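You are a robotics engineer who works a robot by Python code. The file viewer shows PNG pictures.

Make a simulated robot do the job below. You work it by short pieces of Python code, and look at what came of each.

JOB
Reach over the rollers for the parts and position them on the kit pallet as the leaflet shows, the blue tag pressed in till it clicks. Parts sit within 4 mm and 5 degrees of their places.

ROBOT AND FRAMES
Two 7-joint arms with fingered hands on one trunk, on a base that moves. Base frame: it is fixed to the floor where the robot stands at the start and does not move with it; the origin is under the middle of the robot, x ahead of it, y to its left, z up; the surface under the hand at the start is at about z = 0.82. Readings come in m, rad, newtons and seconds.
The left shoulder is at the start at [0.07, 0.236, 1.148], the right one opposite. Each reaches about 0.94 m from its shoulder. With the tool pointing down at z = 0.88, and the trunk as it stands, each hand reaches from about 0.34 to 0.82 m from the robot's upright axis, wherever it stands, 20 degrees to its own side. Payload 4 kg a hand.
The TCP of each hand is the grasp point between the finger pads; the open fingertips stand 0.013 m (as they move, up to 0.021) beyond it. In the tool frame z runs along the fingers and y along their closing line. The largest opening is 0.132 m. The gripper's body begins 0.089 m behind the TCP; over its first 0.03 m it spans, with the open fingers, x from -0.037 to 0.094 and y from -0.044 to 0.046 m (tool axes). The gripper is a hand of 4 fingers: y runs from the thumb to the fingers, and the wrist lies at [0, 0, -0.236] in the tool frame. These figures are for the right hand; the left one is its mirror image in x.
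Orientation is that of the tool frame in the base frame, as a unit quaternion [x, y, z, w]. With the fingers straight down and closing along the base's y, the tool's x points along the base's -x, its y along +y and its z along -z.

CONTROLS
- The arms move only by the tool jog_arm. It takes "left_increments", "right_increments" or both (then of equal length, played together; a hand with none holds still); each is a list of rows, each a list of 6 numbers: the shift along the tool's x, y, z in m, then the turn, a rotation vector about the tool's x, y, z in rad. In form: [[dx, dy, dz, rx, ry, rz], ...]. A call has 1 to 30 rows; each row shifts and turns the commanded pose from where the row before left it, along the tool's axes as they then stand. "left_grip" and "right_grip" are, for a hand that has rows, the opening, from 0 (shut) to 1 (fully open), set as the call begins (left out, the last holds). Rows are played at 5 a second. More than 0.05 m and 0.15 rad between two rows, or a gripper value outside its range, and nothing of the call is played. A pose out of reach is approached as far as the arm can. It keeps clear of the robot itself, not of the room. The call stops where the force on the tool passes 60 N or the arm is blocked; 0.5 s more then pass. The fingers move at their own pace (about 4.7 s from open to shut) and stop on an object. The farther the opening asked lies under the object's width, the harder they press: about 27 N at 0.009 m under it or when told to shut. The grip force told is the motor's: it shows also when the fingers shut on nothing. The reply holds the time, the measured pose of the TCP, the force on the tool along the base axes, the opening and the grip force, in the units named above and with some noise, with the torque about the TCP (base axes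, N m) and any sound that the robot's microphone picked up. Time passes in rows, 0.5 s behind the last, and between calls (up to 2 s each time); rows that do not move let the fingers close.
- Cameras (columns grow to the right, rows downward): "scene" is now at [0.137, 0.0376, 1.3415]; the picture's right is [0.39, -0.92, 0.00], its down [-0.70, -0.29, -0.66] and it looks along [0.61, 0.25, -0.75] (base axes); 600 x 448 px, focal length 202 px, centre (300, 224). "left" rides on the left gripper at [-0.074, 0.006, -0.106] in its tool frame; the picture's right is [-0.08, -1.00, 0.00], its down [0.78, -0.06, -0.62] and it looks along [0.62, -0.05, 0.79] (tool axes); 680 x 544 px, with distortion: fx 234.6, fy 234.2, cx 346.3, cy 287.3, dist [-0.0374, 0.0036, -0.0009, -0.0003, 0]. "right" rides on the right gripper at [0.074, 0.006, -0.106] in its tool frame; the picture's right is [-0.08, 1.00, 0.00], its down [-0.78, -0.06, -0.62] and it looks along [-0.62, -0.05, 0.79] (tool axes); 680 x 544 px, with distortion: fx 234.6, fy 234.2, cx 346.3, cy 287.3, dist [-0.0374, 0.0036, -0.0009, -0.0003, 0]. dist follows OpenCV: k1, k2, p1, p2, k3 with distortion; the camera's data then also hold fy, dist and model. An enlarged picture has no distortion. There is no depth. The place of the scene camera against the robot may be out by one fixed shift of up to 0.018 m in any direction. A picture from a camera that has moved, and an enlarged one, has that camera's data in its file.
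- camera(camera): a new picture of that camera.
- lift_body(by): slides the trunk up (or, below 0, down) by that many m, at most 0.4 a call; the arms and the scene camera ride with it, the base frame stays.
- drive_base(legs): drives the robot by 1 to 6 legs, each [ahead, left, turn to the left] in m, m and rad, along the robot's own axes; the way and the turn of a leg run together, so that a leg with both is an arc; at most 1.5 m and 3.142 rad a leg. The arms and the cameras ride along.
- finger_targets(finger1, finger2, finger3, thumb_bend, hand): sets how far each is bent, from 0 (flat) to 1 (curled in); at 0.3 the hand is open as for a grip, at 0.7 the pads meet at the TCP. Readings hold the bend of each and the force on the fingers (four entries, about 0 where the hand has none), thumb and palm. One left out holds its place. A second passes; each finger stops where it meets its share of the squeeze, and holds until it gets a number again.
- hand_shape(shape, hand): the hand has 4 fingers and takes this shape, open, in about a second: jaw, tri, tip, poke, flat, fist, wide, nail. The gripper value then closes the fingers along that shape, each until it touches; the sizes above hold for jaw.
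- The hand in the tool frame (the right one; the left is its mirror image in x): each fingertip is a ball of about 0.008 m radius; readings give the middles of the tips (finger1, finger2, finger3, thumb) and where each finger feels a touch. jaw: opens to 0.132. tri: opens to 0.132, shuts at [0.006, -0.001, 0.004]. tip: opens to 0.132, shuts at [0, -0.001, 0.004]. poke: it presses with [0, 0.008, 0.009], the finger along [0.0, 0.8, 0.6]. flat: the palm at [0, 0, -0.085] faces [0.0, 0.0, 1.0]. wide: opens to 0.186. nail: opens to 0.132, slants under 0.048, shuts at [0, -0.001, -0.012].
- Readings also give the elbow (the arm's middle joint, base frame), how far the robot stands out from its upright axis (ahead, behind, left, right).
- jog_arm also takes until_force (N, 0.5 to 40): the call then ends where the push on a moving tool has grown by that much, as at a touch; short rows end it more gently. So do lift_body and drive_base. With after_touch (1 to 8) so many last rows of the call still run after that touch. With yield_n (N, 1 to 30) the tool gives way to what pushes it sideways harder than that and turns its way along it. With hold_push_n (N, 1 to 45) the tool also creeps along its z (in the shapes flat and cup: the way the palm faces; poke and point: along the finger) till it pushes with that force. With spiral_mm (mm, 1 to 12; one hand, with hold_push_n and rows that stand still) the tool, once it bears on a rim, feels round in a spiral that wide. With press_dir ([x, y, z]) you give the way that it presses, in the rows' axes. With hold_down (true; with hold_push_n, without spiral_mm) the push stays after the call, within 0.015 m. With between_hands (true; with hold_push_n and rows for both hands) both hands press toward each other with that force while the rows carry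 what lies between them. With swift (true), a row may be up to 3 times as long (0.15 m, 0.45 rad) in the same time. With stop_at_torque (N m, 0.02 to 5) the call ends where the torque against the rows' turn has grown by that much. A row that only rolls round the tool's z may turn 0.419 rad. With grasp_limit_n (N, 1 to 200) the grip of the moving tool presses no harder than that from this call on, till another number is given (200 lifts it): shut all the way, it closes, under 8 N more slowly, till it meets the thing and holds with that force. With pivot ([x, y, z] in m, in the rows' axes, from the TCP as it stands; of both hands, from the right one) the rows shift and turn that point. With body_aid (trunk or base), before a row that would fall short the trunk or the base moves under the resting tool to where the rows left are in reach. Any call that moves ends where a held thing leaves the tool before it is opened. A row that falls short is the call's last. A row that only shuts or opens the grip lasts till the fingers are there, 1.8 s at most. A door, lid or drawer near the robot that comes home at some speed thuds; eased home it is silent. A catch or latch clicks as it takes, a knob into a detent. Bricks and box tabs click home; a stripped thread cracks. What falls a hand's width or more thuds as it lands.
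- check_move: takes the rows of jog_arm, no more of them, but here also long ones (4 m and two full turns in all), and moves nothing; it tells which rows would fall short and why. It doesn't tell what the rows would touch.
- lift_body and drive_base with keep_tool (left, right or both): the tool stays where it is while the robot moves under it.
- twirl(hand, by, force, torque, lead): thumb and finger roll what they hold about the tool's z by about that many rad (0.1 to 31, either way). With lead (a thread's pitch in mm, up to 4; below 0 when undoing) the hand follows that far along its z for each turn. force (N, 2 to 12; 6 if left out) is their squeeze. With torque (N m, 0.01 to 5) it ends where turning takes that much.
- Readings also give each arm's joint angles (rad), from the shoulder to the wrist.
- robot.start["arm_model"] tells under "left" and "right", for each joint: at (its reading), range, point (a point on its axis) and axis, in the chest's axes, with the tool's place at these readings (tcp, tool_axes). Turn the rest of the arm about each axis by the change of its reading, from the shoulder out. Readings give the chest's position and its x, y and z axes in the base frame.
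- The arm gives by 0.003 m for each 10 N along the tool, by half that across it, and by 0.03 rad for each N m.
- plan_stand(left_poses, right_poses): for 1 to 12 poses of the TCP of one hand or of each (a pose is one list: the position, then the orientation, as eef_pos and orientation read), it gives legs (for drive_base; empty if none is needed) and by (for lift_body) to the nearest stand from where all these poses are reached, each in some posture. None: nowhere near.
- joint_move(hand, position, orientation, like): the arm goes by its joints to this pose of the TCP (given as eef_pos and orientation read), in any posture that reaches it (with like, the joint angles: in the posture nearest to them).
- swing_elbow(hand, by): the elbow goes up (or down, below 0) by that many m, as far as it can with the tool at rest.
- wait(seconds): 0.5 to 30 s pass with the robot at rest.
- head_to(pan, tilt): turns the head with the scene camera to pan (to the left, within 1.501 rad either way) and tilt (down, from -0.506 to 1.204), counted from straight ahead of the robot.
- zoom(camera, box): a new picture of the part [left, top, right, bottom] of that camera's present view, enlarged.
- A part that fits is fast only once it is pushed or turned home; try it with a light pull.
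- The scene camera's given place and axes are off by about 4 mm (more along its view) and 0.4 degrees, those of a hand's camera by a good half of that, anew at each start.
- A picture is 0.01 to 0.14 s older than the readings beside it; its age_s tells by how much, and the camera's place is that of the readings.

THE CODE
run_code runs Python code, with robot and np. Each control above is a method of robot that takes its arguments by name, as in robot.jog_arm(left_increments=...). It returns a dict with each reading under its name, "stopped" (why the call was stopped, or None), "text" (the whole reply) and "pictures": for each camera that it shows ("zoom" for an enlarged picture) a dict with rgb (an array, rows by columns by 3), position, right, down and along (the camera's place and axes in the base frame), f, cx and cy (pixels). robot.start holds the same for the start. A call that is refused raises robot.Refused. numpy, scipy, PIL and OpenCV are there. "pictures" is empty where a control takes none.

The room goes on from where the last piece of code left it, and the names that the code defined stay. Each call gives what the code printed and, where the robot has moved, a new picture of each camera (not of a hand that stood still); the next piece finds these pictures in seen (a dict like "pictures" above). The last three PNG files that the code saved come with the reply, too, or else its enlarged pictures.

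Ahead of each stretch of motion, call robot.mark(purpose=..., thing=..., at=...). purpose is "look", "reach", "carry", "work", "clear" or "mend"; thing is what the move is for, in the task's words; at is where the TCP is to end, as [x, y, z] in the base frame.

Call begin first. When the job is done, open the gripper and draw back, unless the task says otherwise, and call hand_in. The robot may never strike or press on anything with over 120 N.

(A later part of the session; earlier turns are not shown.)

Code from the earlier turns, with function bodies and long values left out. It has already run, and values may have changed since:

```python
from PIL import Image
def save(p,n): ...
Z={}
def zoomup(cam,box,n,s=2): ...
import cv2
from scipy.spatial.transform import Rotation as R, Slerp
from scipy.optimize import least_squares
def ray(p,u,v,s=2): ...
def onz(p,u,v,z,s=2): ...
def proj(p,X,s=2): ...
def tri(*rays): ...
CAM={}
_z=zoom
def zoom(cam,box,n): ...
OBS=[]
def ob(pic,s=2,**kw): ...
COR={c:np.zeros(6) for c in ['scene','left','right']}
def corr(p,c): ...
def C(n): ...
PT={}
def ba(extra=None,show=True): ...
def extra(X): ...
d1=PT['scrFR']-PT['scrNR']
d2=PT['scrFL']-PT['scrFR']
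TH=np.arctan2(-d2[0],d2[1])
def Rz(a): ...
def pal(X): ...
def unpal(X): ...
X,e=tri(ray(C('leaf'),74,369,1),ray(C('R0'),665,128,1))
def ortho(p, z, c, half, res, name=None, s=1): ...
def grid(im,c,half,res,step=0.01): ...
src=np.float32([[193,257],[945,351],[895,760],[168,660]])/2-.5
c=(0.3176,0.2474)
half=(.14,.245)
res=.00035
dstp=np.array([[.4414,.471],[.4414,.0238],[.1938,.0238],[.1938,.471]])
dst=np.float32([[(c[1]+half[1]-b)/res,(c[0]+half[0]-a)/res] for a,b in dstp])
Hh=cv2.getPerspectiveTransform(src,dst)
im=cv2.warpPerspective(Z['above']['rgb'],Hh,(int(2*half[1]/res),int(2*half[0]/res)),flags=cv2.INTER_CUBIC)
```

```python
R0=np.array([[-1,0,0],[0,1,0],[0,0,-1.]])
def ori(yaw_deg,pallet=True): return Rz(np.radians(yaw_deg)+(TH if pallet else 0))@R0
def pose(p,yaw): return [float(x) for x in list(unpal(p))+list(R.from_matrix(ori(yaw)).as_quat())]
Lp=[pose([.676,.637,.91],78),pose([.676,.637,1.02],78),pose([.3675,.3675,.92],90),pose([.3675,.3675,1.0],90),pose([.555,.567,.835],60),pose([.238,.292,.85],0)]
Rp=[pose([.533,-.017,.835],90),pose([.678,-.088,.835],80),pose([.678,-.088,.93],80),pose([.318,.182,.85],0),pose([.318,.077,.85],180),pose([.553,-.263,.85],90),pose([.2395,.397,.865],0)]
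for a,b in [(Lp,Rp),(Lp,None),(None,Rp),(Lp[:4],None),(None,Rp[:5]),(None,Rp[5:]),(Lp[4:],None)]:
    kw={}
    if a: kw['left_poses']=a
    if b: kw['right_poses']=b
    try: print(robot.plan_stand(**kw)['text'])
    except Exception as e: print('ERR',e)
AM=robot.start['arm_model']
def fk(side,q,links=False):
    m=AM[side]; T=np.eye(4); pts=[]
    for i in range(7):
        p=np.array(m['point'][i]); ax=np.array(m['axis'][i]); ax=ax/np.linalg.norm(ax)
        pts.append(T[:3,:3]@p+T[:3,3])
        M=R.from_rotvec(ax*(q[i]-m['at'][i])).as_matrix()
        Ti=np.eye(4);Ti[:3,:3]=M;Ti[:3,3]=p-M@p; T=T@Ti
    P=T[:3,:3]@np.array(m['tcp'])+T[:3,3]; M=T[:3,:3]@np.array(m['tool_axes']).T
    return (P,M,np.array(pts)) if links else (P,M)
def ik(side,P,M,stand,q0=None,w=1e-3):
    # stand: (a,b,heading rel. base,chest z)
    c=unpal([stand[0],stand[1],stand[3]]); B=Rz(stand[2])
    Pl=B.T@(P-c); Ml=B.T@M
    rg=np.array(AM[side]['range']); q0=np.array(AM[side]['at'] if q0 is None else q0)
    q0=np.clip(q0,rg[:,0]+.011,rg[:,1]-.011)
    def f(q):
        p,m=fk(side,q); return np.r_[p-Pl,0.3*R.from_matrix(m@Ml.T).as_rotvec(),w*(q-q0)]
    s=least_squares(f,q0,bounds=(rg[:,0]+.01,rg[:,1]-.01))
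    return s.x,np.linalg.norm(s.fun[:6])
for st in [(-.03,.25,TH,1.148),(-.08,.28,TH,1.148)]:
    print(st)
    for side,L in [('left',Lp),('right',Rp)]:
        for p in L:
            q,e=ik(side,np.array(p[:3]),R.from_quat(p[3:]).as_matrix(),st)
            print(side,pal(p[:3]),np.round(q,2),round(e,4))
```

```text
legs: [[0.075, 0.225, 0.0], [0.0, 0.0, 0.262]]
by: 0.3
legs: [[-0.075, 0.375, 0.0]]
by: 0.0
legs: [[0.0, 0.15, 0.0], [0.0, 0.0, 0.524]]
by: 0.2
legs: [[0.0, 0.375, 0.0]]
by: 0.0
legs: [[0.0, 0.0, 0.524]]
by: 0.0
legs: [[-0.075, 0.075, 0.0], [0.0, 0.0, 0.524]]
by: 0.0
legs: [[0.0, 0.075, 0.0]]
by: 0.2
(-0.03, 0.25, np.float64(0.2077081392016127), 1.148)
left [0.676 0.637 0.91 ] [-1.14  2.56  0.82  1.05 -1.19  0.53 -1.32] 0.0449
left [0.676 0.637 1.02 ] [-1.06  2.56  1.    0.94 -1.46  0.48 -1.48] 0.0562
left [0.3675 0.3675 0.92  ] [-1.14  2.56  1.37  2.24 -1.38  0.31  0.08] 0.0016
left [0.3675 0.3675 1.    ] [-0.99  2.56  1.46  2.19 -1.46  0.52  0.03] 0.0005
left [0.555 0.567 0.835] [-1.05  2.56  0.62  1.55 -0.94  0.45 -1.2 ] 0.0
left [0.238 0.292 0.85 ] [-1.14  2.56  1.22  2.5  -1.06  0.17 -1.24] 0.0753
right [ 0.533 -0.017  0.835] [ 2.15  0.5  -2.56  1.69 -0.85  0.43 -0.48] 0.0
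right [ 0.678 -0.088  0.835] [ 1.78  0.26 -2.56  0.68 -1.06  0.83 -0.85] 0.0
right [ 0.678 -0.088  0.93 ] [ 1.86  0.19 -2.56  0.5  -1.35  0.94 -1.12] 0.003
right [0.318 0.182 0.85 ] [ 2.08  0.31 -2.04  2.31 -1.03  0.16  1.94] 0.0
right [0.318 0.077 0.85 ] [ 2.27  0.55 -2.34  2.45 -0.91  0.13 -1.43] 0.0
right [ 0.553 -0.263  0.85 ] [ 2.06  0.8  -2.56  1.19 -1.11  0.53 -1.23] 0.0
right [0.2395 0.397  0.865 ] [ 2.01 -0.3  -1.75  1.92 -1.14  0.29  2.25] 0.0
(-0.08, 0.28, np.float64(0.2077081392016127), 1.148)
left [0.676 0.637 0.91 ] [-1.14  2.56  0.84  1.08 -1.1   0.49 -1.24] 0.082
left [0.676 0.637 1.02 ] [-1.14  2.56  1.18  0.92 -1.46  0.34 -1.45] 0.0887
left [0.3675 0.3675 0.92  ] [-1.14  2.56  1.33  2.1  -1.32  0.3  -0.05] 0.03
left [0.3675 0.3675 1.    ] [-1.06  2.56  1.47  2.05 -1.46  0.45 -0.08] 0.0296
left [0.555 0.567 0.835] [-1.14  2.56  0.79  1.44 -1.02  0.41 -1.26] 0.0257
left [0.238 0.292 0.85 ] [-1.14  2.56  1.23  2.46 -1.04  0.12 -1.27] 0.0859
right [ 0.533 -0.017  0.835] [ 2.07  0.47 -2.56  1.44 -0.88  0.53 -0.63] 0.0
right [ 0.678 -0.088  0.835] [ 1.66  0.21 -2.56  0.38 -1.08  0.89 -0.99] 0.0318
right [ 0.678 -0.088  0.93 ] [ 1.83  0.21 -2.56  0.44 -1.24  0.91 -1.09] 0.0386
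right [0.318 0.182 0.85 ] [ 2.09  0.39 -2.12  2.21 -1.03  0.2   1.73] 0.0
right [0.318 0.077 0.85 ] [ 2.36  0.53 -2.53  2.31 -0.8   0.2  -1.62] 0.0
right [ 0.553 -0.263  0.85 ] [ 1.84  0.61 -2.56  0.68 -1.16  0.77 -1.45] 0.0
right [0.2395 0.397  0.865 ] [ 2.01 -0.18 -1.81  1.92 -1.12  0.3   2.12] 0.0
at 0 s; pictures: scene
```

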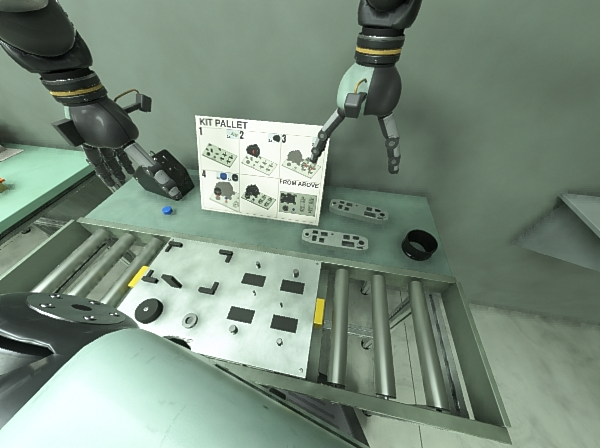

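```python
S=robot.start
def cur(side,S_=None):
    s=S_ or S
    return np.array(s[side+'_eef_pos']),R.from_quat(s[side+'_orientation']).as_matrix()
def rows_from(P,M,poses):
    rows=[]
    for p,m in poses:
        rows.append([float(x) for x in np.r_[M.T@(p-P),R.from_matrix(M.T@m).as_rotvec()]]); P,M=p,m
    return rows
def virt(side,wps,stand):
    c=unpal([stand[0],stand[1],stand[3]]); B=Rz(stand[2])
    c0=np.array(S['chest position']); B0=Rz(S['robot x, y, heading'][2])
    poses=[(c0+B0@B.T@(unpal(p)-c),B0@B.T@ori(y)) for p,y in wps]
    rows=rows_from(*cur(side),poses)
    return robot.check_move(**{side+'_increments':rows})['text']
LW=[([.55,.62,1.08],40),([.676,.637,1.03],78),([.676,.637,.91],78),([.676,.637,.99],78),([.48,.6,1.0],85),([.3675,.3675,1.0],90),([.3675,.3675,.92],90),([.3675,.3675,1.05],90),([.555,.567,.95],60),([.555,.567,.835],60),([.555,.567,.9],60),([.238,.292,1.03],0),([.238,.292,.85],0)]
RW=[([.533,-.017,.95],90),([.533,-.017,.835],90),([.533,-.017,.9],90),([.318,.182,.9],0),([.318,.182,.85],0),([.318,.182,.93],0),([.678,-.088,.93],80),([.678,-.088,.835],80),([.678,-.088,.9],80),([.318,.077,.9],179),([.318,.077,.85],179),([.318,.077,.93],179),([.553,-.263,.93],90),([.553,-.263,.85],90),([.553,-.263,.93],90),([.2395,.397,1.03],0),([.2395,.397,.865],0)]
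for st in [(0,.2,0,1.148),(0,.2,0,1.25),(0,.15,0,1.148),(-.02,.28,0,1.2)]:
    print('=====',st)
    print('L',virt('left',LW,st)); print('R',virt('right',RW,st))
```

```text
===== (0, 0.2, 0, 1.148)
L left hand would fall short: row 6, 7, 8, 12, 13 (row 6: joint 4, 5 at its end (1 is at the shoulder); short by 0.011 m and 0.0 rad; the last pose is in reach with the trunk moved by 0.2 m; with body_aid the robot looks for a place from which the rows are in reach)
left fingertips at the last pose, as now bent (base frame): [[0.221, 0.219, 0.846], [0.198, 0.215, 0.846], [0.176, 0.21, 0.846], [0.23, 0.068, 0.847]]
R right hand would fall short: row 7, 8, 9, 16, 17 (row 7: joint 3 at its end (1 is at the shoulder); short by 0.013 m and 0.035 rad; no clear posture reaches the last pose from here; it does with the base -0.071 m ahead and 0.071 to the left; it does with the tool turned by [0.279, 0.436, 0.0] rad about the base axes; with body_aid the robot looks for a place from which the rows are in reach)
right fingertips at the last pose, as now bent (base frame): [[0.155, 0.312, 0.86], [0.178, 0.317, 0.86], [0.2, 0.321, 0.86], [0.209, 0.171, 0.861]]
===== (0, 0.2, 0, 1.25)
L left hand would fall short: row 6, 7, 8, 12, 13 (row 6: joint 4 at its end (1 is at the shoulder); short by 0.057 m and 0.017 rad; the last pose is in reach with the trunk moved by 0.05 m; with body_aid the robot looks for a place from which the rows are in reach)
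left fingertips at the last pose, as now bent (base frame): [[0.22, 0.22, 0.744], [0.198, 0.215, 0.744], [0.175, 0.21, 0.744], [0.23, 0.068, 0.745]]
R right hand would fall short: row 8, 9, 16, 17 (row 8: joint 3 at its end (1 is at the shoulder); short by 0.084 m and 0.0 rad; no clear posture reaches the last pose from here; it does with the base 0.0 m ahead and 0.1 to the left; it does with the tool turned by [0.262, 0.052, 0.0] rad about the base axes; with body_aid the robot looks for a place from which the rows are in reach)
right fingertips at the last pose, as now bent (base frame): [[0.155, 0.312, 0.758], [0.178, 0.317, 0.758], [0.2, 0.322, 0.758], [0.209, 0.171, 0.759]]
===== (0, 0.15, 0, 1.148)
L left hand would fall short: row 6, 7, 8, 12, 13 (row 6: joint 4 at its end (1 is at the shoulder); short by 0.019 m and 0.0 rad; the last pose is in reach with the trunk moved by 0.2 m; with body_aid the robot looks for a place from which the rows are in reach)
left fingertips at the last pose, as now bent (base frame): [[0.21, 0.268, 0.846], [0.188, 0.263, 0.846], [0.165, 0.259, 0.847], [0.219, 0.117, 0.847]]
R right hand would fall short: row 7, 9, 16, 17 (row 7: joint 3 at its end (1 is at the shoulder); short by 0.01 m and 0.035 rad; no clear posture reaches the last pose from here; it does with the base 0.0 m ahead and 0.1 to the left and the trunk moved by -0.3; it does with the tool turned by [0.279, 0.436, 0.0] rad about the base axes; with body_aid the robot looks for a place from which the rows are in reach)
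right fingertips at the last pose, as now bent (base frame): [[0.145, 0.361, 0.86], [0.167, 0.365, 0.86], [0.19, 0.37, 0.86], [0.198, 0.22, 0.861]]
===== (-0.02, 0.28, 0, 1.2)
L left hand would fall short: row 12, 13 (row 12: joint 4 at its end (1 is at the shoulder); short by 0.157 m and 0.367 rad; the last pose is in reach with the trunk moved by 0.05 m; with body_aid the robot looks for a place from which the rows are in reach)
left fingertips at the last pose, as now bent (base frame): [[0.257, 0.146, 0.794], [0.234, 0.141, 0.794], [0.212, 0.136, 0.794], [0.266, -0.006, 0.795]]
R right hand would fall short: row 7, 8, 9, 16, 17 (row 7: joint 3 at its end (1 is at the shoulder); short by 0.04 m and 0.122 rad; another posture of the arm reaches the last pose; with body_aid the robot looks for a place from which the rows are in reach)
right fingertips at the last pose, as now bent (base frame): [[0.192, 0.238, 0.808], [0.214, 0.243, 0.808], [0.237, 0.247, 0.808], [0.246, 0.097, 0.809]]
at 0 s; pictures: scene
```

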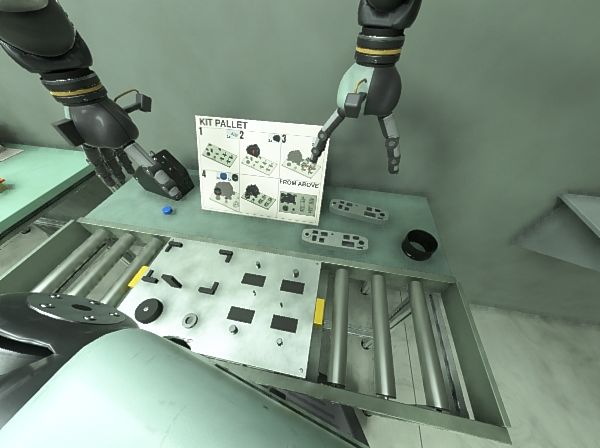

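```python
import time,re
def short(t):
    m=re.search(r'fall short: row ([\d, ]+)\(row \d+: ([^;]*); short by ([\d.]+)',t)
    if m: return 'x%s(%s %s)'%(m.group(1).replace(' ',''),m.group(2)[:10],m.group(3))
    return 'ok' if 'fall short' not in t else t[:150]
t0=time.time()
for hd in [0,.1,TH,.35]:
  for a,b in [(0,.12),(-.03,.18),(0,.25),(-.03,.25),(-.03,.32),(0,.34)]:
    st=(a,b,hd,1.148)
    print(np.round(st,2),'H',short(virt('left',LW[:8],st)),'P',short(virt('right',RW[:15],st)))
    if time.time()-t0>200: break
print(time.time()-t0)
```

```text
[0.   0.12 0.   1.15] H x6,7,8(joint 4, 5 0.01) P x7,9(joint 3 at 0.01)
[-0.03  0.18  0.    1.15] H x2,3,4(joint 2, 5 0.028) P x7,8,9,10(joint 3 at 0.047)
[0.   0.25 0.   1.15] H x7(joint 4, 5 0.041) P x7,8,9(joint 3 at 0.02)
[-0.03  0.25  0.    1.15] H x2(joint 2, 5 0.017) P x7,8,9,10(joint 3 at 0.054)
[-0.03  0.32  0.    1.15] H x2(joint 2, 5 0.02) P x7,8,9,10,13,14,15(joint 3 at 0.067)
[0.   0.34 0.   1.15] H x7,8(joint 2, 5 0.05) P x7,8,9(joint 3 at 0.041)
[0.   0.12 0.1  1.15] H x2,3,4(joint 2, 5 0.053) P ok
[-0.03  0.18  0.1   1.15] H x2,3,4(joint 2, 5 0.074) P x7,8,9(joint 3 at 0.021)
[0.   0.25 0.1  1.15] H x2(joint 2, 5 0.028) P ok
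[-0.03  0.25  0.1   1.15] H x2,3,4(joint 2, 5 0.074) P x7,8,9(joint 3 at 0.029)
[-0.03  0.32  0.1   1.15] H x2,3,4,6,7,8(joint 2, 5 0.092) P x7,8,9(joint 3 at 0.044)
[0.   0.34 0.1  1.15] H x2,3,4,6,7,8(joint 2, 5 0.055) P x7,8,9(joint 3 at 0.019)
[0.   0.12 0.21 1.15] H x2,3,4,5(joint 2, 5 0.102) P ok
[-0.03  0.18  0.21  1.15] H x1,2,3,4,5(joint 2, 5 0.006) P ok
[0.   0.25 0.21 1.15] H x2,3,4(joint 2, 5 0.101) P x10,11,12(joint 4, 5 0.022)
[-0.03  0.25  0.21  1.15] H x1,2,3,4,5,6,7,8(joint 2, 5 0.012) P ok
[-0.03  0.32  0.21  1.15] H x1,2,3,4,5,6,7,8(joint 2, 5 0.027) P x7,8,9(joint 3 at 0.02)
[0.   0.34 0.21 1.15] H x1,2,3,4,5,6,7,8(joint 2, 5 0.008) P x4,5,6,10,11,12(joint 4, 5 0.025)
[0.   0.12 0.35 1.15] H x1,2,3,4,5(joint 2, 5 0.042) P ok
[-0.03  0.18  0.35  1.15] H x1,2,3,4,5,6,7,8(joint 2, 5 0.071) P ok
[0.   0.25 0.35 1.15] H x1,2,3,4,5,6,7,8(joint 2, 5 0.047) P x4,5,6,10,11,12,13,14,15(joint 4, 5 0.027)
[-0.03  0.25  0.35  1.15] H x1,2,3,4,5,6,7,8(joint 2, 5 0.076) P x10,11,12,13(joint 4 at 0.029)
[-0.03  0.32  0.35  1.15] H x1,2,3,4,5,6,7,8(joint 2, 5 0.096) P x4,5,6,10,11,12,13,14,15(joint 4, 5 0.026)
[0.   0.34 0.35 1.15] H x1,2,3,4,5,6,7,8(joint 2, 5 0.079) P x4,5,6,7,10,11,12,13,14,15(joint 4, 5 0.078)
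40.4499077796936
at 0 s; pictures: scene
```

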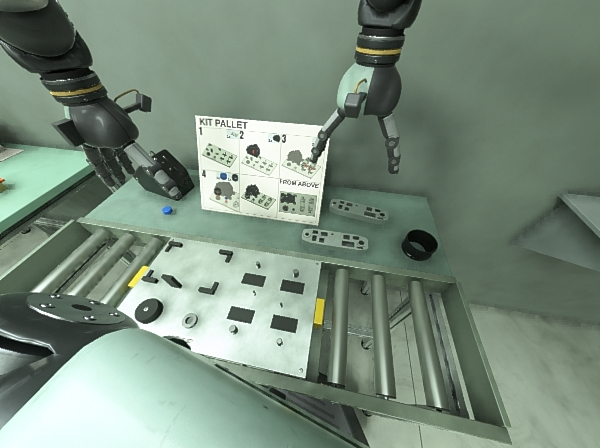

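```python
Dm=np.diag([1,-1,1.]);Dx=np.diag([-1,1,1.])
def virtm(wps,stand):
    c=unpal([stand[0],stand[1],stand[3]]); B=Rz(stand[2])
    c0=np.array(S['chest position'])
    poses=[(c0+Dm@B.T@(unpal(p)-c),Dm@B.T@ori(y)@Dx) for p,y in wps]
    return robot.check_move(right_increments=rows_from(*cur('right'),poses))['text']
for hd in [.1,.15,TH]:
  for a,b in [(0,.2),(0,.25),(-.015,.22),(-.015,.27)]:
    st=(a,b,hd,1.148)
    print(np.round(st,2),'H',short(virtm(LW[:8],st)),'P',short(virt('right',RW[:15],st)))
RW2=[([.553,-.263,.93],90),([.553,-.263,.85],90),([.553,-.263,.93],90),([.3,.15,.95],90),([.2395,.397,.95],60),([.2395,.397,.865],60)]
RW3=RW2[:4]+[([.2395,.397,.95],170),([.2395,.397,.865],170)]
LW2=[([.555,.567,.95],90),([.555,.567,.835],90),([.555,.567,1.0],90),([.238,.292,1.0],90),([.238,.292,.85],90)]
for hd in [TH,.35]:
  for a,b,z in [(-.08,.25,1.148),(-.08,.25,1.22),(-.05,.25,1.25),(-.12,.3,1.2),(0,.25,1.35)]:
    st=(a,b,hd,z)
    print(np.round(st,2),'T',short(virtm(LW2,st)),'R',short(virt('right',RW2,st)),short(virt('right',RW3,st)))
st=(0,.25,.15,1.148)
q0=np.array(S['left_joint angles'])
for tgt in [[.55,.64,1.08],[.62,.64,1.06]]:
  for like in [[2.2,.6,-2.3,1.5,-1.2,.6,0],[1.6,.6,-1.5,1.5,-1.2,.6,0]]:
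    q1,e=ik('left',unpal(tgt),ori(78),st,like); print(q1,e)
    for t in np.linspace(0,1,7):
        P,M=fk('left',q0+t*(q1-q0)); print('  ',pal(Rz(st[2])@P+unpal([st[0],st[1],st[3]])),M[:,2])
```

```text
[0.   0.2  0.1  1.15] H x1,2,5,6(joint 3, 5 0.084) P ok
[0.   0.25 0.1  1.15] H x1,2(joint 3, 5 0.029) P ok
[-0.02  0.22  0.1   1.15] H x1,2,5(joint 3, 5 0.058) P x7(joint 3 at 0.007)
[-0.02  0.27  0.1   1.15] H x2(joint 3, 5 0.019) P x7,8,9(joint 3 at 0.016)
[0.   0.2  0.15 1.15] H x1,2(joint 3, 5 0.046) P ok
[0.   0.25 0.15 1.15] H x2(joint 3, 5 0.01) P x10,12(joint 4 at 0.006)
[-0.02  0.22  0.15  1.15] H x1,2,3,4(joint 3, 5 0.022) P ok
[-0.02  0.27  0.15  1.15] H x2(joint 3, 5 0.019) P ok
[0.   0.2  0.21 1.15] H x1,2,3,4(joint 3, 5 0.009) P ok
[0.   0.25 0.21 1.15] H x2(joint 3, 5 0.019) P x10,11,12(joint 4, 5 0.022)
[-0.02  0.22  0.21  1.15] H x2,3,4(joint 3, 5 0.065) P ok
[-0.02  0.27  0.21  1.15] H x2,3,4(joint 3, 5 0.035) P x10,12(joint 4 at 0.01)
[-0.08  0.25  0.21  1.15] T ok R ok ok
[-0.08  0.25  0.21  1.22] T ok R ok ok
[-0.05  0.25  0.21  1.25] T ok R ok ok
[-0.12  0.3   0.21  1.2 ] T ok R x1,2,3(joint 3 at 0.065) x1,2,3(joint 3 at 0.065)
[0.   0.25 0.21 1.35] T ok R ok ok
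[-0.08  0.25  0.35  1.15] T ok R ok ok
[-0.08  0.25  0.35  1.22] T ok R ok ok
[-0.05  0.25  0.35  1.25] T ok R ok ok
[-0.12  0.3   0.35  1.2 ] T ok R x1,2,3(joint 3 at 0.026) x1,2,3(joint 3 at 0.026)
[0.   0.25 0.35 1.35] T ok R ok ok
[ 2.5999  0.7278 -2.5556  1.4949 -1.4561  0.6968 -1.2778] 0.010241846098055384
   [0.3436 0.6837 1.0905] [ 0.0038  0.0018 -1.    ]
   [0.3441 0.7147 1.043 ] [ 0.1806 -0.3293 -0.9268]
   [0.3805 0.6807 0.9801] [ 0.2125 -0.5896 -0.7792]
   [0.4326 0.6085 0.944 ] [ 0.0948 -0.7134 -0.6944]
   [0.4775 0.5516 0.9405] [-0.0567 -0.6509 -0.757 ]
   [0.5192 0.5569 0.973 ] [-0.0938 -0.3954 -0.9137]
   [0.5514 0.6354 1.0749] [ 0.0247 -0.0018 -0.9997]
[ 2.5999  0.7278 -2.5556  1.4949 -1.4561  0.6968 -1.2778] 0.010241846045542789
   [0.3436 0.6837 1.0905] [ 0.0038  0.0018 -1.    ]
   [0.3441 0.7147 1.043 ] [ 0.1806 -0.3293 -0.9268]
   [0.3805 0.6807 0.9801] [ 0.2125 -0.5896 -0.7792]
   [0.4326 0.6085 0.944 ] [ 0.0948 -0.7134 -0.6944]
   [0.4775 0.5516 0.9404] [-0.0567 -0.6509 -0.757 ]
   [0.5192 0.5569 0.973 ] [-0.0938 -0.3954 -0.9137]
   [0.5514 0.6354 1.0749] [ 0.0247 -0.0018 -0.9997]
[ 2.3651  0.5599 -2.5556  1.1203 -1.4561  0.7851 -1.449 ] 0.003299428411307167
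   [0.3436 0.6837 1.0905] [ 0.0038  0.0018 -1.    ]
   [0.3542 0.723  1.0393] [ 0.1813 -0.3572 -0.9163]
   [0.3955 0.6973 0.963 ] [ 0.207  -0.6243 -0.7533]
   [0.4528 0.6269 0.9088] [ 0.0786 -0.7487 -0.6583]
   [0.5063 0.5683 0.8926] [-0.0898 -0.6876 -0.7206]
   [0.5635 0.5716 0.9278] [-0.1383 -0.4245 -0.8948]
   [0.6193 0.6392 1.0585] [ 0.0092  0.0002 -1.    ]
[ 2.3651  0.5599 -2.5556  1.1202 -1.4561  0.7851 -1.449 ] 0.003299426319257743
   [0.3436 0.6837 1.0905] [ 0.0038  0.0018 -1.    ]
   [0.3542 0.723  1.0393] [ 0.1813 -0.3572 -0.9163]
   [0.3955 0.6973 0.963 ] [ 0.207  -0.6243 -0.7533]
   [0.4528 0.6269 0.9088] [ 0.0786 -0.7487 -0.6583]
   [0.5063 0.5683 0.8925] [-0.0898 -0.6876 -0.7206]
   [0.5635 0.5716 0.9278] [-0.1383 -0.4245 -0.8948]
   [0.6193 0.6392 1.0585] [ 0.0092  0.0002 -1.    ]
at 0 s; pictures: scene
```

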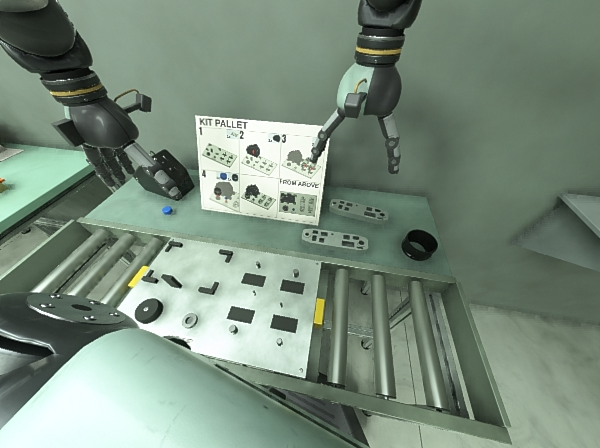

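```python
def onplane(p,u,v,n,d,s=2):
    o,r=ray(p,u,v,s); n=np.array(n,float); return o+r*(d-o@n)/(r@n)
for k,(u,v,x) in dict(apex_far=(598,104,.578),knee_far=(842,335,.578),left_near=(238,400,.483),lever=(440,120,.555)).items():
    X=onplane(C('housing'),u,v,[1,0,0],x); print(k,X,pal(X))
X,e=tri(ray(C('leaf'),552,62,1),ray(C('R0'),447,398,1)); print('leaf top right ~',pal(X),e)
print('leaf top left',pal(onplane(C('leaf'),50,20,unpal([0,1,0]),.4585,1)))
LW=[([.55,.62,1.06],50),([.676,.637,1.0],78),([.676,.637,.91],78),([.676,.637,.97],78),([.48,.6,.99],85),([.3675,.3675,.99],90),([.3675,.3675,.92],90),([.3675,.3675,1.02],90)]
for hd in [0,.05,.1]:
  for a,b in [(0,.22),(0,.26),(0,.30),(-.015,.22),(-.015,.26),(-.015,.30)]:
    for z in [1.148,1.2]:
      st=(a,b,hd,z)
      print(np.round(st,3),'H',short(virt('left',LW[:8],st)),'P',short(virt('right',RW[:12],st)) if z<1.15 else '')
```

```text
apex_far [0.578  0.7488 0.967 ] [0.72   0.6135 0.967 ]
knee_far [0.578  0.6873 0.8977] [0.7073 0.5534 0.8977]
left_near [0.483  0.8604 0.8867] [0.65   0.7423 0.8867]
lever [0.555  0.7931 0.9638] [0.7066 0.6616 0.9638]
leaf top right ~ [0.8015 0.0468 1.0632] [0.0053, 0.0053]
leaf top left [0.742  0.4585 1.0834]
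[0.    0.22  0.    1.148] H x6,7,8(joint 4 at 0.017) P x7,8,9(joint 3 at 0.013)
[0.   0.22 0.   1.2 ] H x6,7,8(joint 4 at 0.051) P 
[0.    0.26  0.    1.148] H x7(joint 4 at 0.029) P x7,8,9(joint 3 at 0.022)
[0.   0.26 0.   1.2 ] H x7,8(joint 4, 5 0.068) P 
[0.    0.3   0.    1.148] H ok P x7,8,9(joint 3 at 0.03)
[0.  0.3 0.  1.2] H ok P 
[-0.015  0.22   0.     1.148] H ok P x7,8,9(joint 3 at 0.033)
[-0.015  0.22   0.     1.2  ] H ok P 
[-0.015  0.26   0.     1.148] H ok P x7,8,9(joint 3 at 0.038)
[-0.015  0.26   0.     1.2  ] H ok P 
[-0.015  0.3    0.     1.148] H ok P x7,8,9,10(joint 3 at 0.046)
[-0.015  0.3    0.     1.2  ] H ok P 
[0.    0.22  0.05  1.148] H x7(joint 4, 5 0.012) P ok
[0.   0.22 0.05 1.2 ] H x7,8(joint 4, 5 0.072) P 
[0.    0.26  0.05  1.148] H ok P x7(joint 3 at 0.01)
[0.   0.26 0.05 1.2 ] H ok P 
[0.    0.3   0.05  1.148] H ok P x7,8,9(joint 3 at 0.019)
[0.   0.3  0.05 1.2 ] H ok P 
[-0.015  0.22   0.05   1.148] H ok P x7,8,9(joint 3 at 0.02)
[-0.015  0.22   0.05   1.2  ] H ok P 
[-0.015  0.26   0.05   1.148] H ok P x7,8,9(joint 3 at 0.026)
[-0.015  0.26   0.05   1.2  ] H ok P 
[-0.015  0.3    0.05   1.148] H ok P x7,8,9(joint 3 at 0.034)
[-0.015  0.3    0.05   1.2  ] H ok P 
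[0.    0.22  0.1   1.148] H x2(joint 2, 5 0.008) P ok
[0.   0.22 0.1  1.2 ] H ok P 
[0.    0.26  0.1   1.148] H x2(joint 2, 5 0.008) P ok
[0.   0.26 0.1  1.2 ] H ok P 
[0.    0.3   0.1   1.148] H x2,7(joint 2, 5 0.013) P x7(joint 3 at 0.007)
[0.  0.3 0.1 1.2] H x6,7,8(joint 1, 2 0.004) P 
[-0.015  0.22   0.1    1.148] H x2,3,4(joint 2, 5 0.03) P x7(joint 3 at 0.007)
[-0.015  0.22   0.1    1.2  ] H x2(joint 1, 2 0.004) P 
[-0.015  0.26   0.1    1.148] H x2,3,4(joint 2, 5 0.031) P x7,8,9(joint 3 at 0.013)
[-0.015  0.26   0.1    1.2  ] H ok P 
[-0.015  0.3    0.1    1.148] H x2,3,4,8(joint 2, 5 0.036) P x7,8,9(joint 3 at 0.023)
[-0.015  0.3    0.1    1.2  ] H x2,3,6,7,8(joint 2, 5 0.007) P
at 0 s; pictures: scene
```

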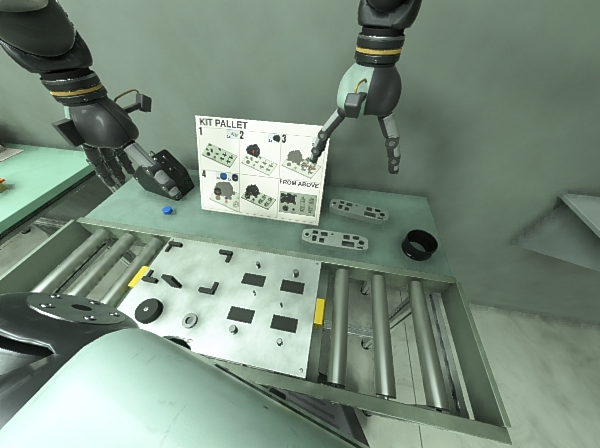

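```python
def brief(r,side=None):
    global S
    S=r
    print('t',r['time'],'stopped',r['stopped'])
    for sd in ([side] if side else ['left','right']):
        P,M=cur(sd); rv=R.from_matrix(Rz(-TH)@M@R0.T).as_euler('ZYX',degrees=True)
        print(sd,'pal',pal(P),'ypr',np.round(rv,2),'F',np.round(pal(r[sd+'_ft_force']),1),'T',np.round(pal(r[sd+'_wrist_torque']),2),'w',r[sd+'_gripper_width'],'gf',r[sd+'_gripper_force'],'ff',r[sd+'_finger forces'],'q',r[sd+'_joint angles'])
    print('chest',pal(r['chest position']),r['robot x, y, heading'])
    known=('time','left_','right_','trunk travel','robot x','stands out','chest ','head pan')
    ex=[l for l in r['text'].split('\n') if not l.startswith(known) or 'touch' in l.split(':')[0]]
    if ex: print(ex)
def drive_to(a,b,hd,**kw):
    c=np.array(S['chest position']); ax=np.array(S['chest axes'][0]); h0=np.arctan2(ax[1],ax[0])
    d=unpal([a,b,0])-c*[1,1,0]; w=hd-h0
    v=Rz(-h0-w/2)@d/np.sinc(w/2/np.pi)
    print('leg',v[:2],w)
    r=robot.drive_base(legs=[[float(v[0]),float(v[1]),float(w)]],**kw); brief(r); return r
def mark(pu,th,p): robot.mark(purpose=pu,thing=th,at=[float(x) for x in unpal(p)])
mark('reach','black housing',[.676,.637,.915])
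r=drive_to(-.003,.26,.07)
print(r['text'])
```

```text
leg [-0.05    0.2535] 0.07
t 2.4 stopped None
left pal [0.3771 0.6662 1.0872] ypr [-7.89  0.12 -0.23] F [-0.6  0.2  0.3] T [-0.03 -0.01 -0.03] w 0.1319 gf 0.0 ff [0.0, 0.0, 0.1, 0.0, 0.0, 0.0] q [0.309, 2.501, -0.159, 2.145, -1.194, 0.857, -2.623]
right pal [0.5117 0.2744 1.1254] ypr [-8.    0.01 -0.23] F [-0.9 -1.3  1.3] T [ 0.01 -0.01  0.01] w 0.1319 gf 0.1 ff [0.1, 0.0, 0.1, 0.0, 0.0, 0.0] q [2.433, -0.234, -2.037, 1.087, -1.463, 1.04, 1.168]
chest [-0.0022  0.2598  1.1481] [-0.0577, 0.2485, 0.072]
time: 2.4
left_eef_pos: [0.2316, 0.7296, 1.0872]
left_orientation: [-0.035, 0.999, -0.002, -0.001]
left_ft_force: [-0.6, 0.1, 0.3]
left_wrist_torque: [-0.03, -0.02, -0.03]
left_gripper_width: 0.1319
left_gripper_force: 0.0
left_shape: jaw
left_bend: [0.3, 0.3, 0.3, 0.3]
left_finger forces: [0.0, 0.0, 0.1, 0.0, 0.0, 0.0]
left_fingertips: [[-0.0226, 0.0749, 0.0052], [0.0006, 0.0738, 0.0058], [0.0233, 0.0735, 0.0049], [0.0007, -0.0757, 0.0037]]
left_joint angles: [0.309, 2.501, -0.159, 2.145, -1.194, 0.857, -2.623]
left_elbow: [-0.0739, 0.6976, 1.4174]
right_eef_pos: [0.4441, 0.374, 1.1254]
right_orientation: [-0.034, 0.999, -0.002, 0.0]
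right_ft_force: [-0.6, -1.5, 1.3]
right_wrist_torque: [0.01, -0.01, 0.01]
right_gripper_width: 0.1319
right_gripper_force: 0.1
right_shape: jaw
right_bend: [0.3, 0.3, 0.3, 0.3]
right_finger forces: [0.1, 0.0, 0.1, 0.0, 0.0, 0.0]
right_fingertips: [[0.0224, 0.0741, 0.005], [0.0006, 0.0745, 0.0047], [-0.0232, 0.0743, 0.0053], [-0.0002, -0.0749, 0.0039]]
right_joint angles: [2.433, -0.234, -2.037, 1.087, -1.463, 1.04, 1.168]
right_elbow: [0.2442, 0.1454, 1.3881]
trunk travel left (down, up): [-0.627, 0.313]
robot x, y, heading: [-0.0577, 0.2485, 0.072]
stands out: [0.561, 0.288, 0.541, 0.302]
chest position: [-0.0557, 0.2538, 1.1481]
chest axes: [[0.9976, 0.0687, -0.002], [-0.0687, 0.9976, -0.0028], [0.0018, 0.003, 1.0]]
head pan, tilt: [0.396, 0.852]
at 2 s; pictures: scene, right, left
```

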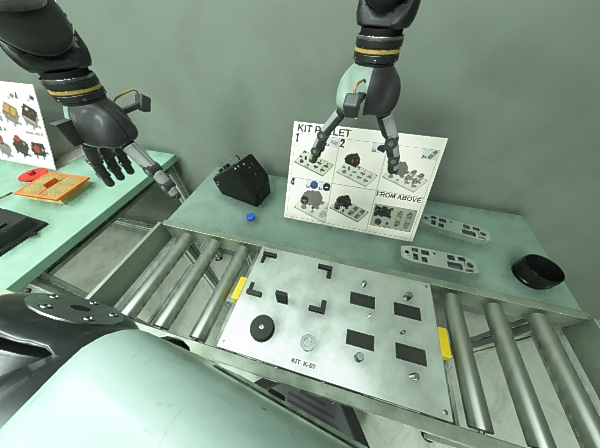

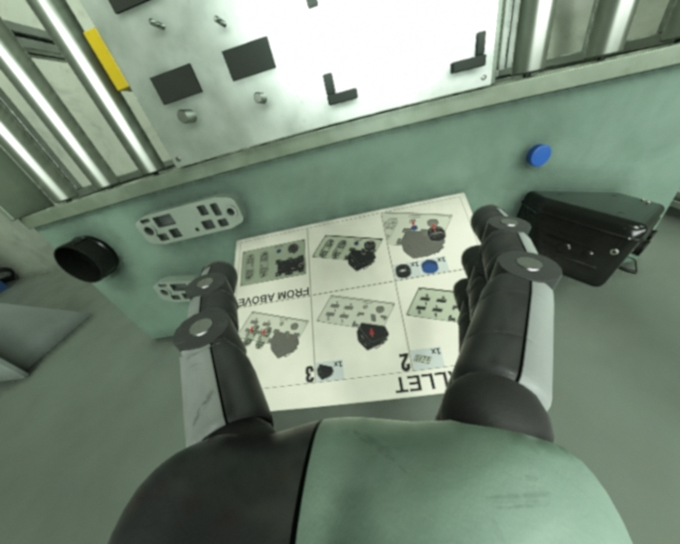

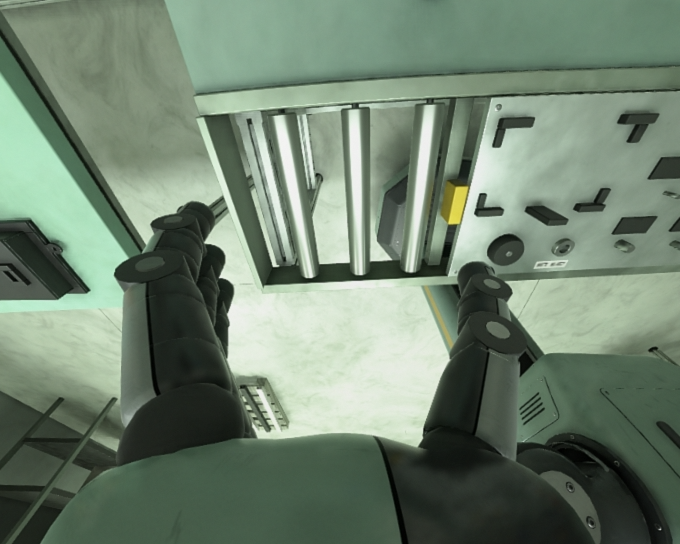

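```python
def bright(n,g=0.55,s=2):
    a=(255*(Z[n]['rgb']/255.)**g).astype(np.uint8)
    im=Image.fromarray(a); im.resize((im.width*s,im.height*s),Image.LANCZOS).save(n+'.png')
def overlay(n,pts,g=1,names=None,out=None):
    a=(255*(Z[n]['rgb']/255.)**g).astype(np.uint8)
    a=cv2.resize(a,None,fx=2,fy=2,interpolation=cv2.INTER_CUBIC)
    for i,uv in enumerate(proj(C(n),np.array(pts))):
        if np.abs(uv).max()<5000:
            cv2.circle(a,(int(uv[0]*16-8),int(uv[1]*16-8)),24,(255,0,0),-1,cv2.LINE_AA,4)
    Image.fromarray(a).save((out or n)+'.png')
zoom('scene',[203,148,283,226],'Sh1');bright('Sh1')
zoom('right',[505,135,680,295],'Rh1');bright('Rh1')
zoom('scene',[225,245,455,420],'Sp1');overlay('Sp1',list(PT.values()))
```

```text
at 2 s; pictures: Sh1.png, Rh1.png, Sp1.png
```

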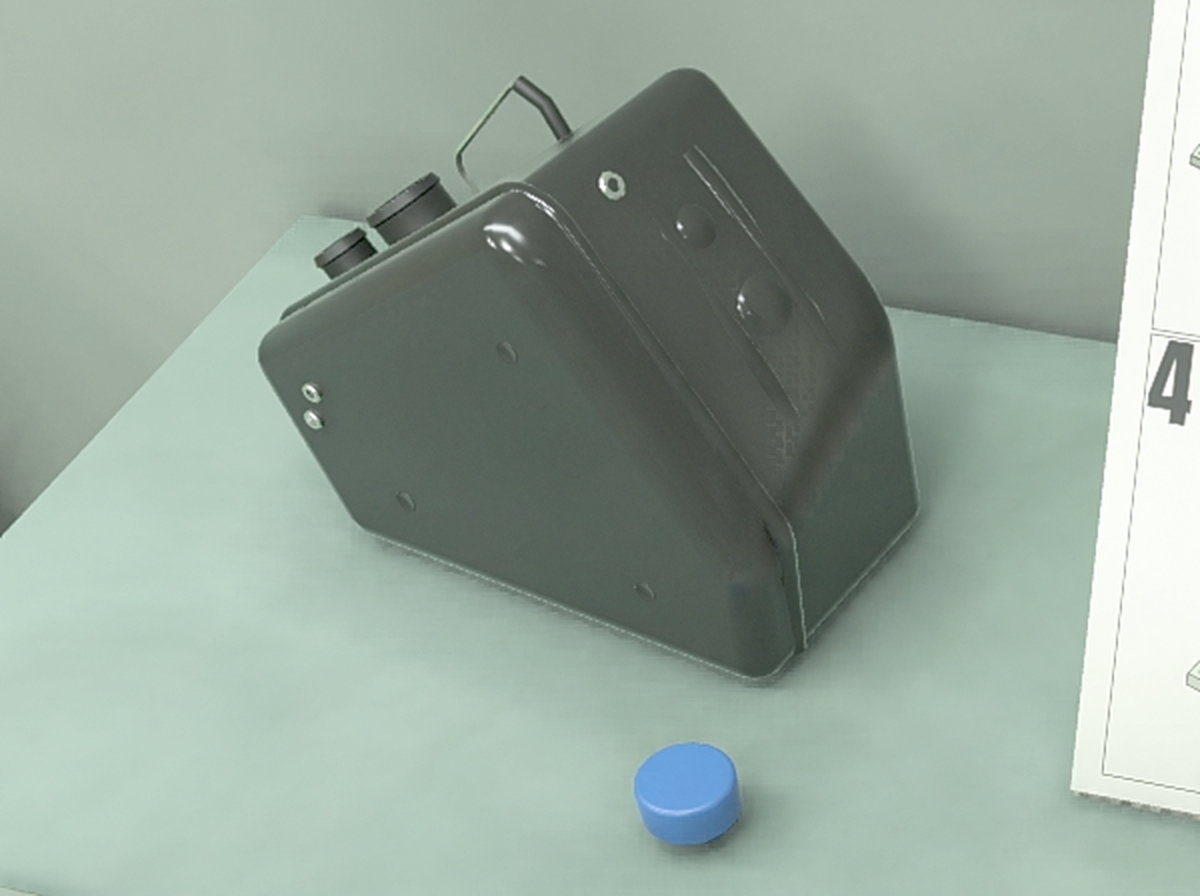

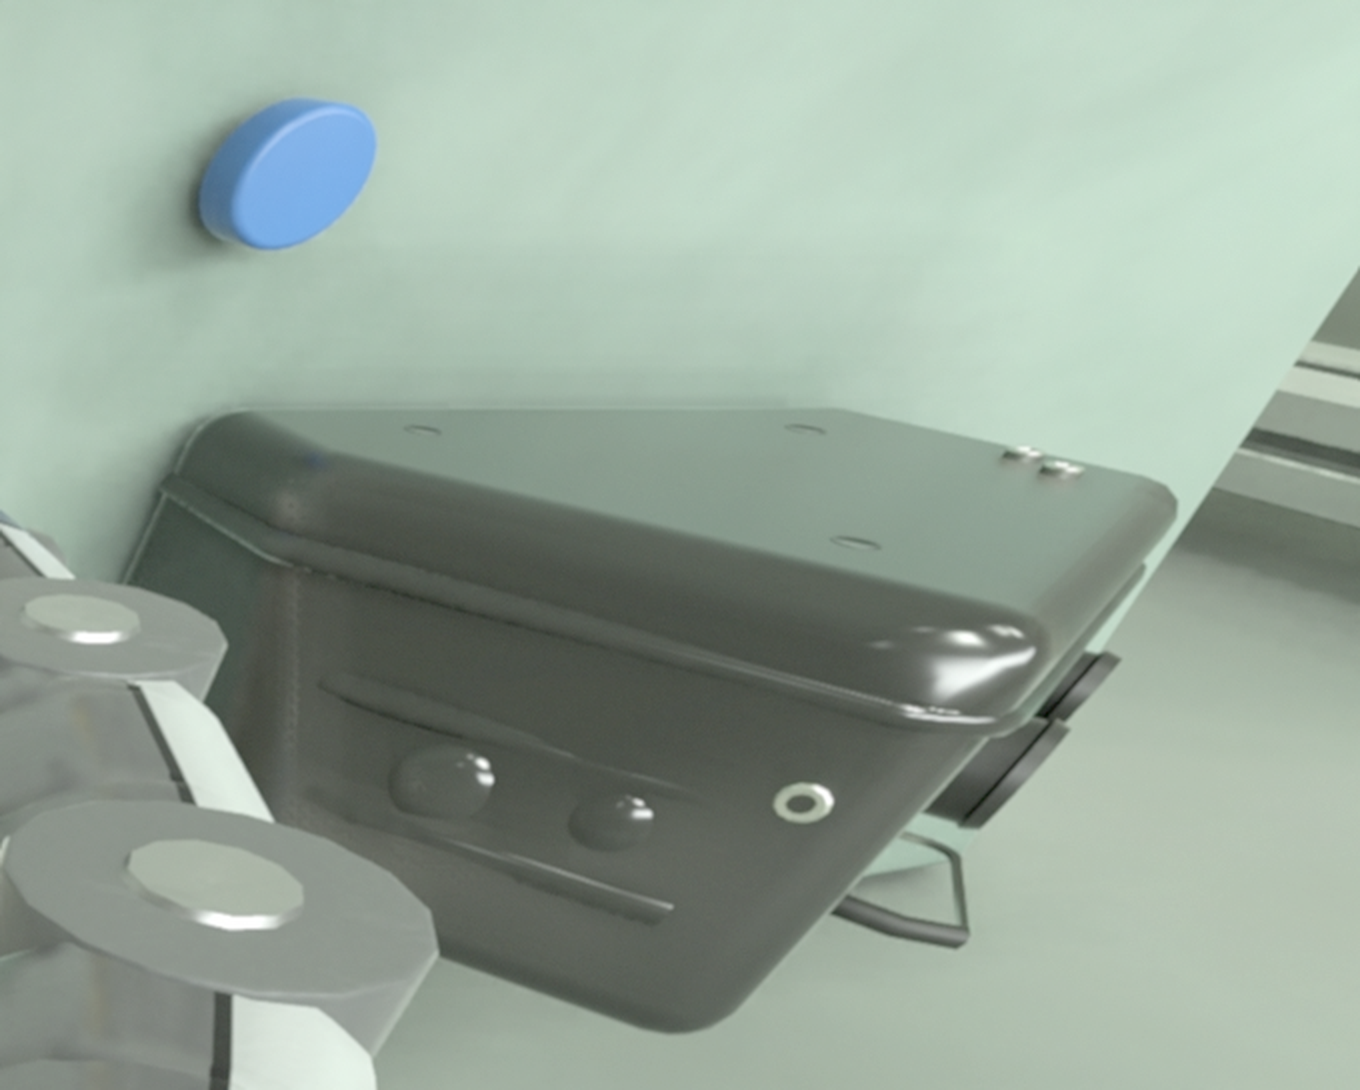

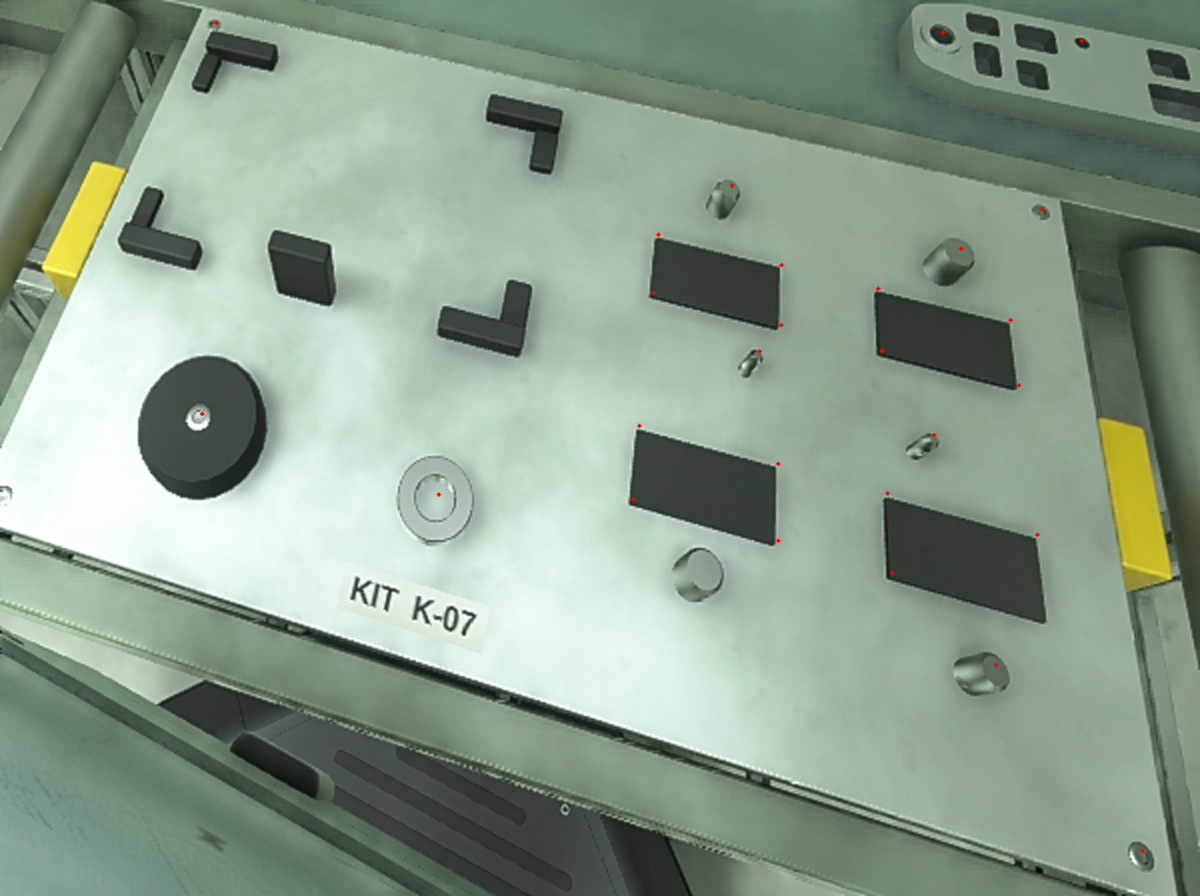

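```python
zoom('right',[125,0,345,180],'Rp1');overlay('Rp1',list(PT.values()))
zoom('left',[470,95,680,275],'Lp1');overlay('Lp1',list(PT.values()))
zoom('right',[300,0,510,140],'Rp2');overlay('Rp2',list(PT.values()))
```

```text
at 2 s; pictures: Rp1.png, Lp1.png, Rp2.png
```

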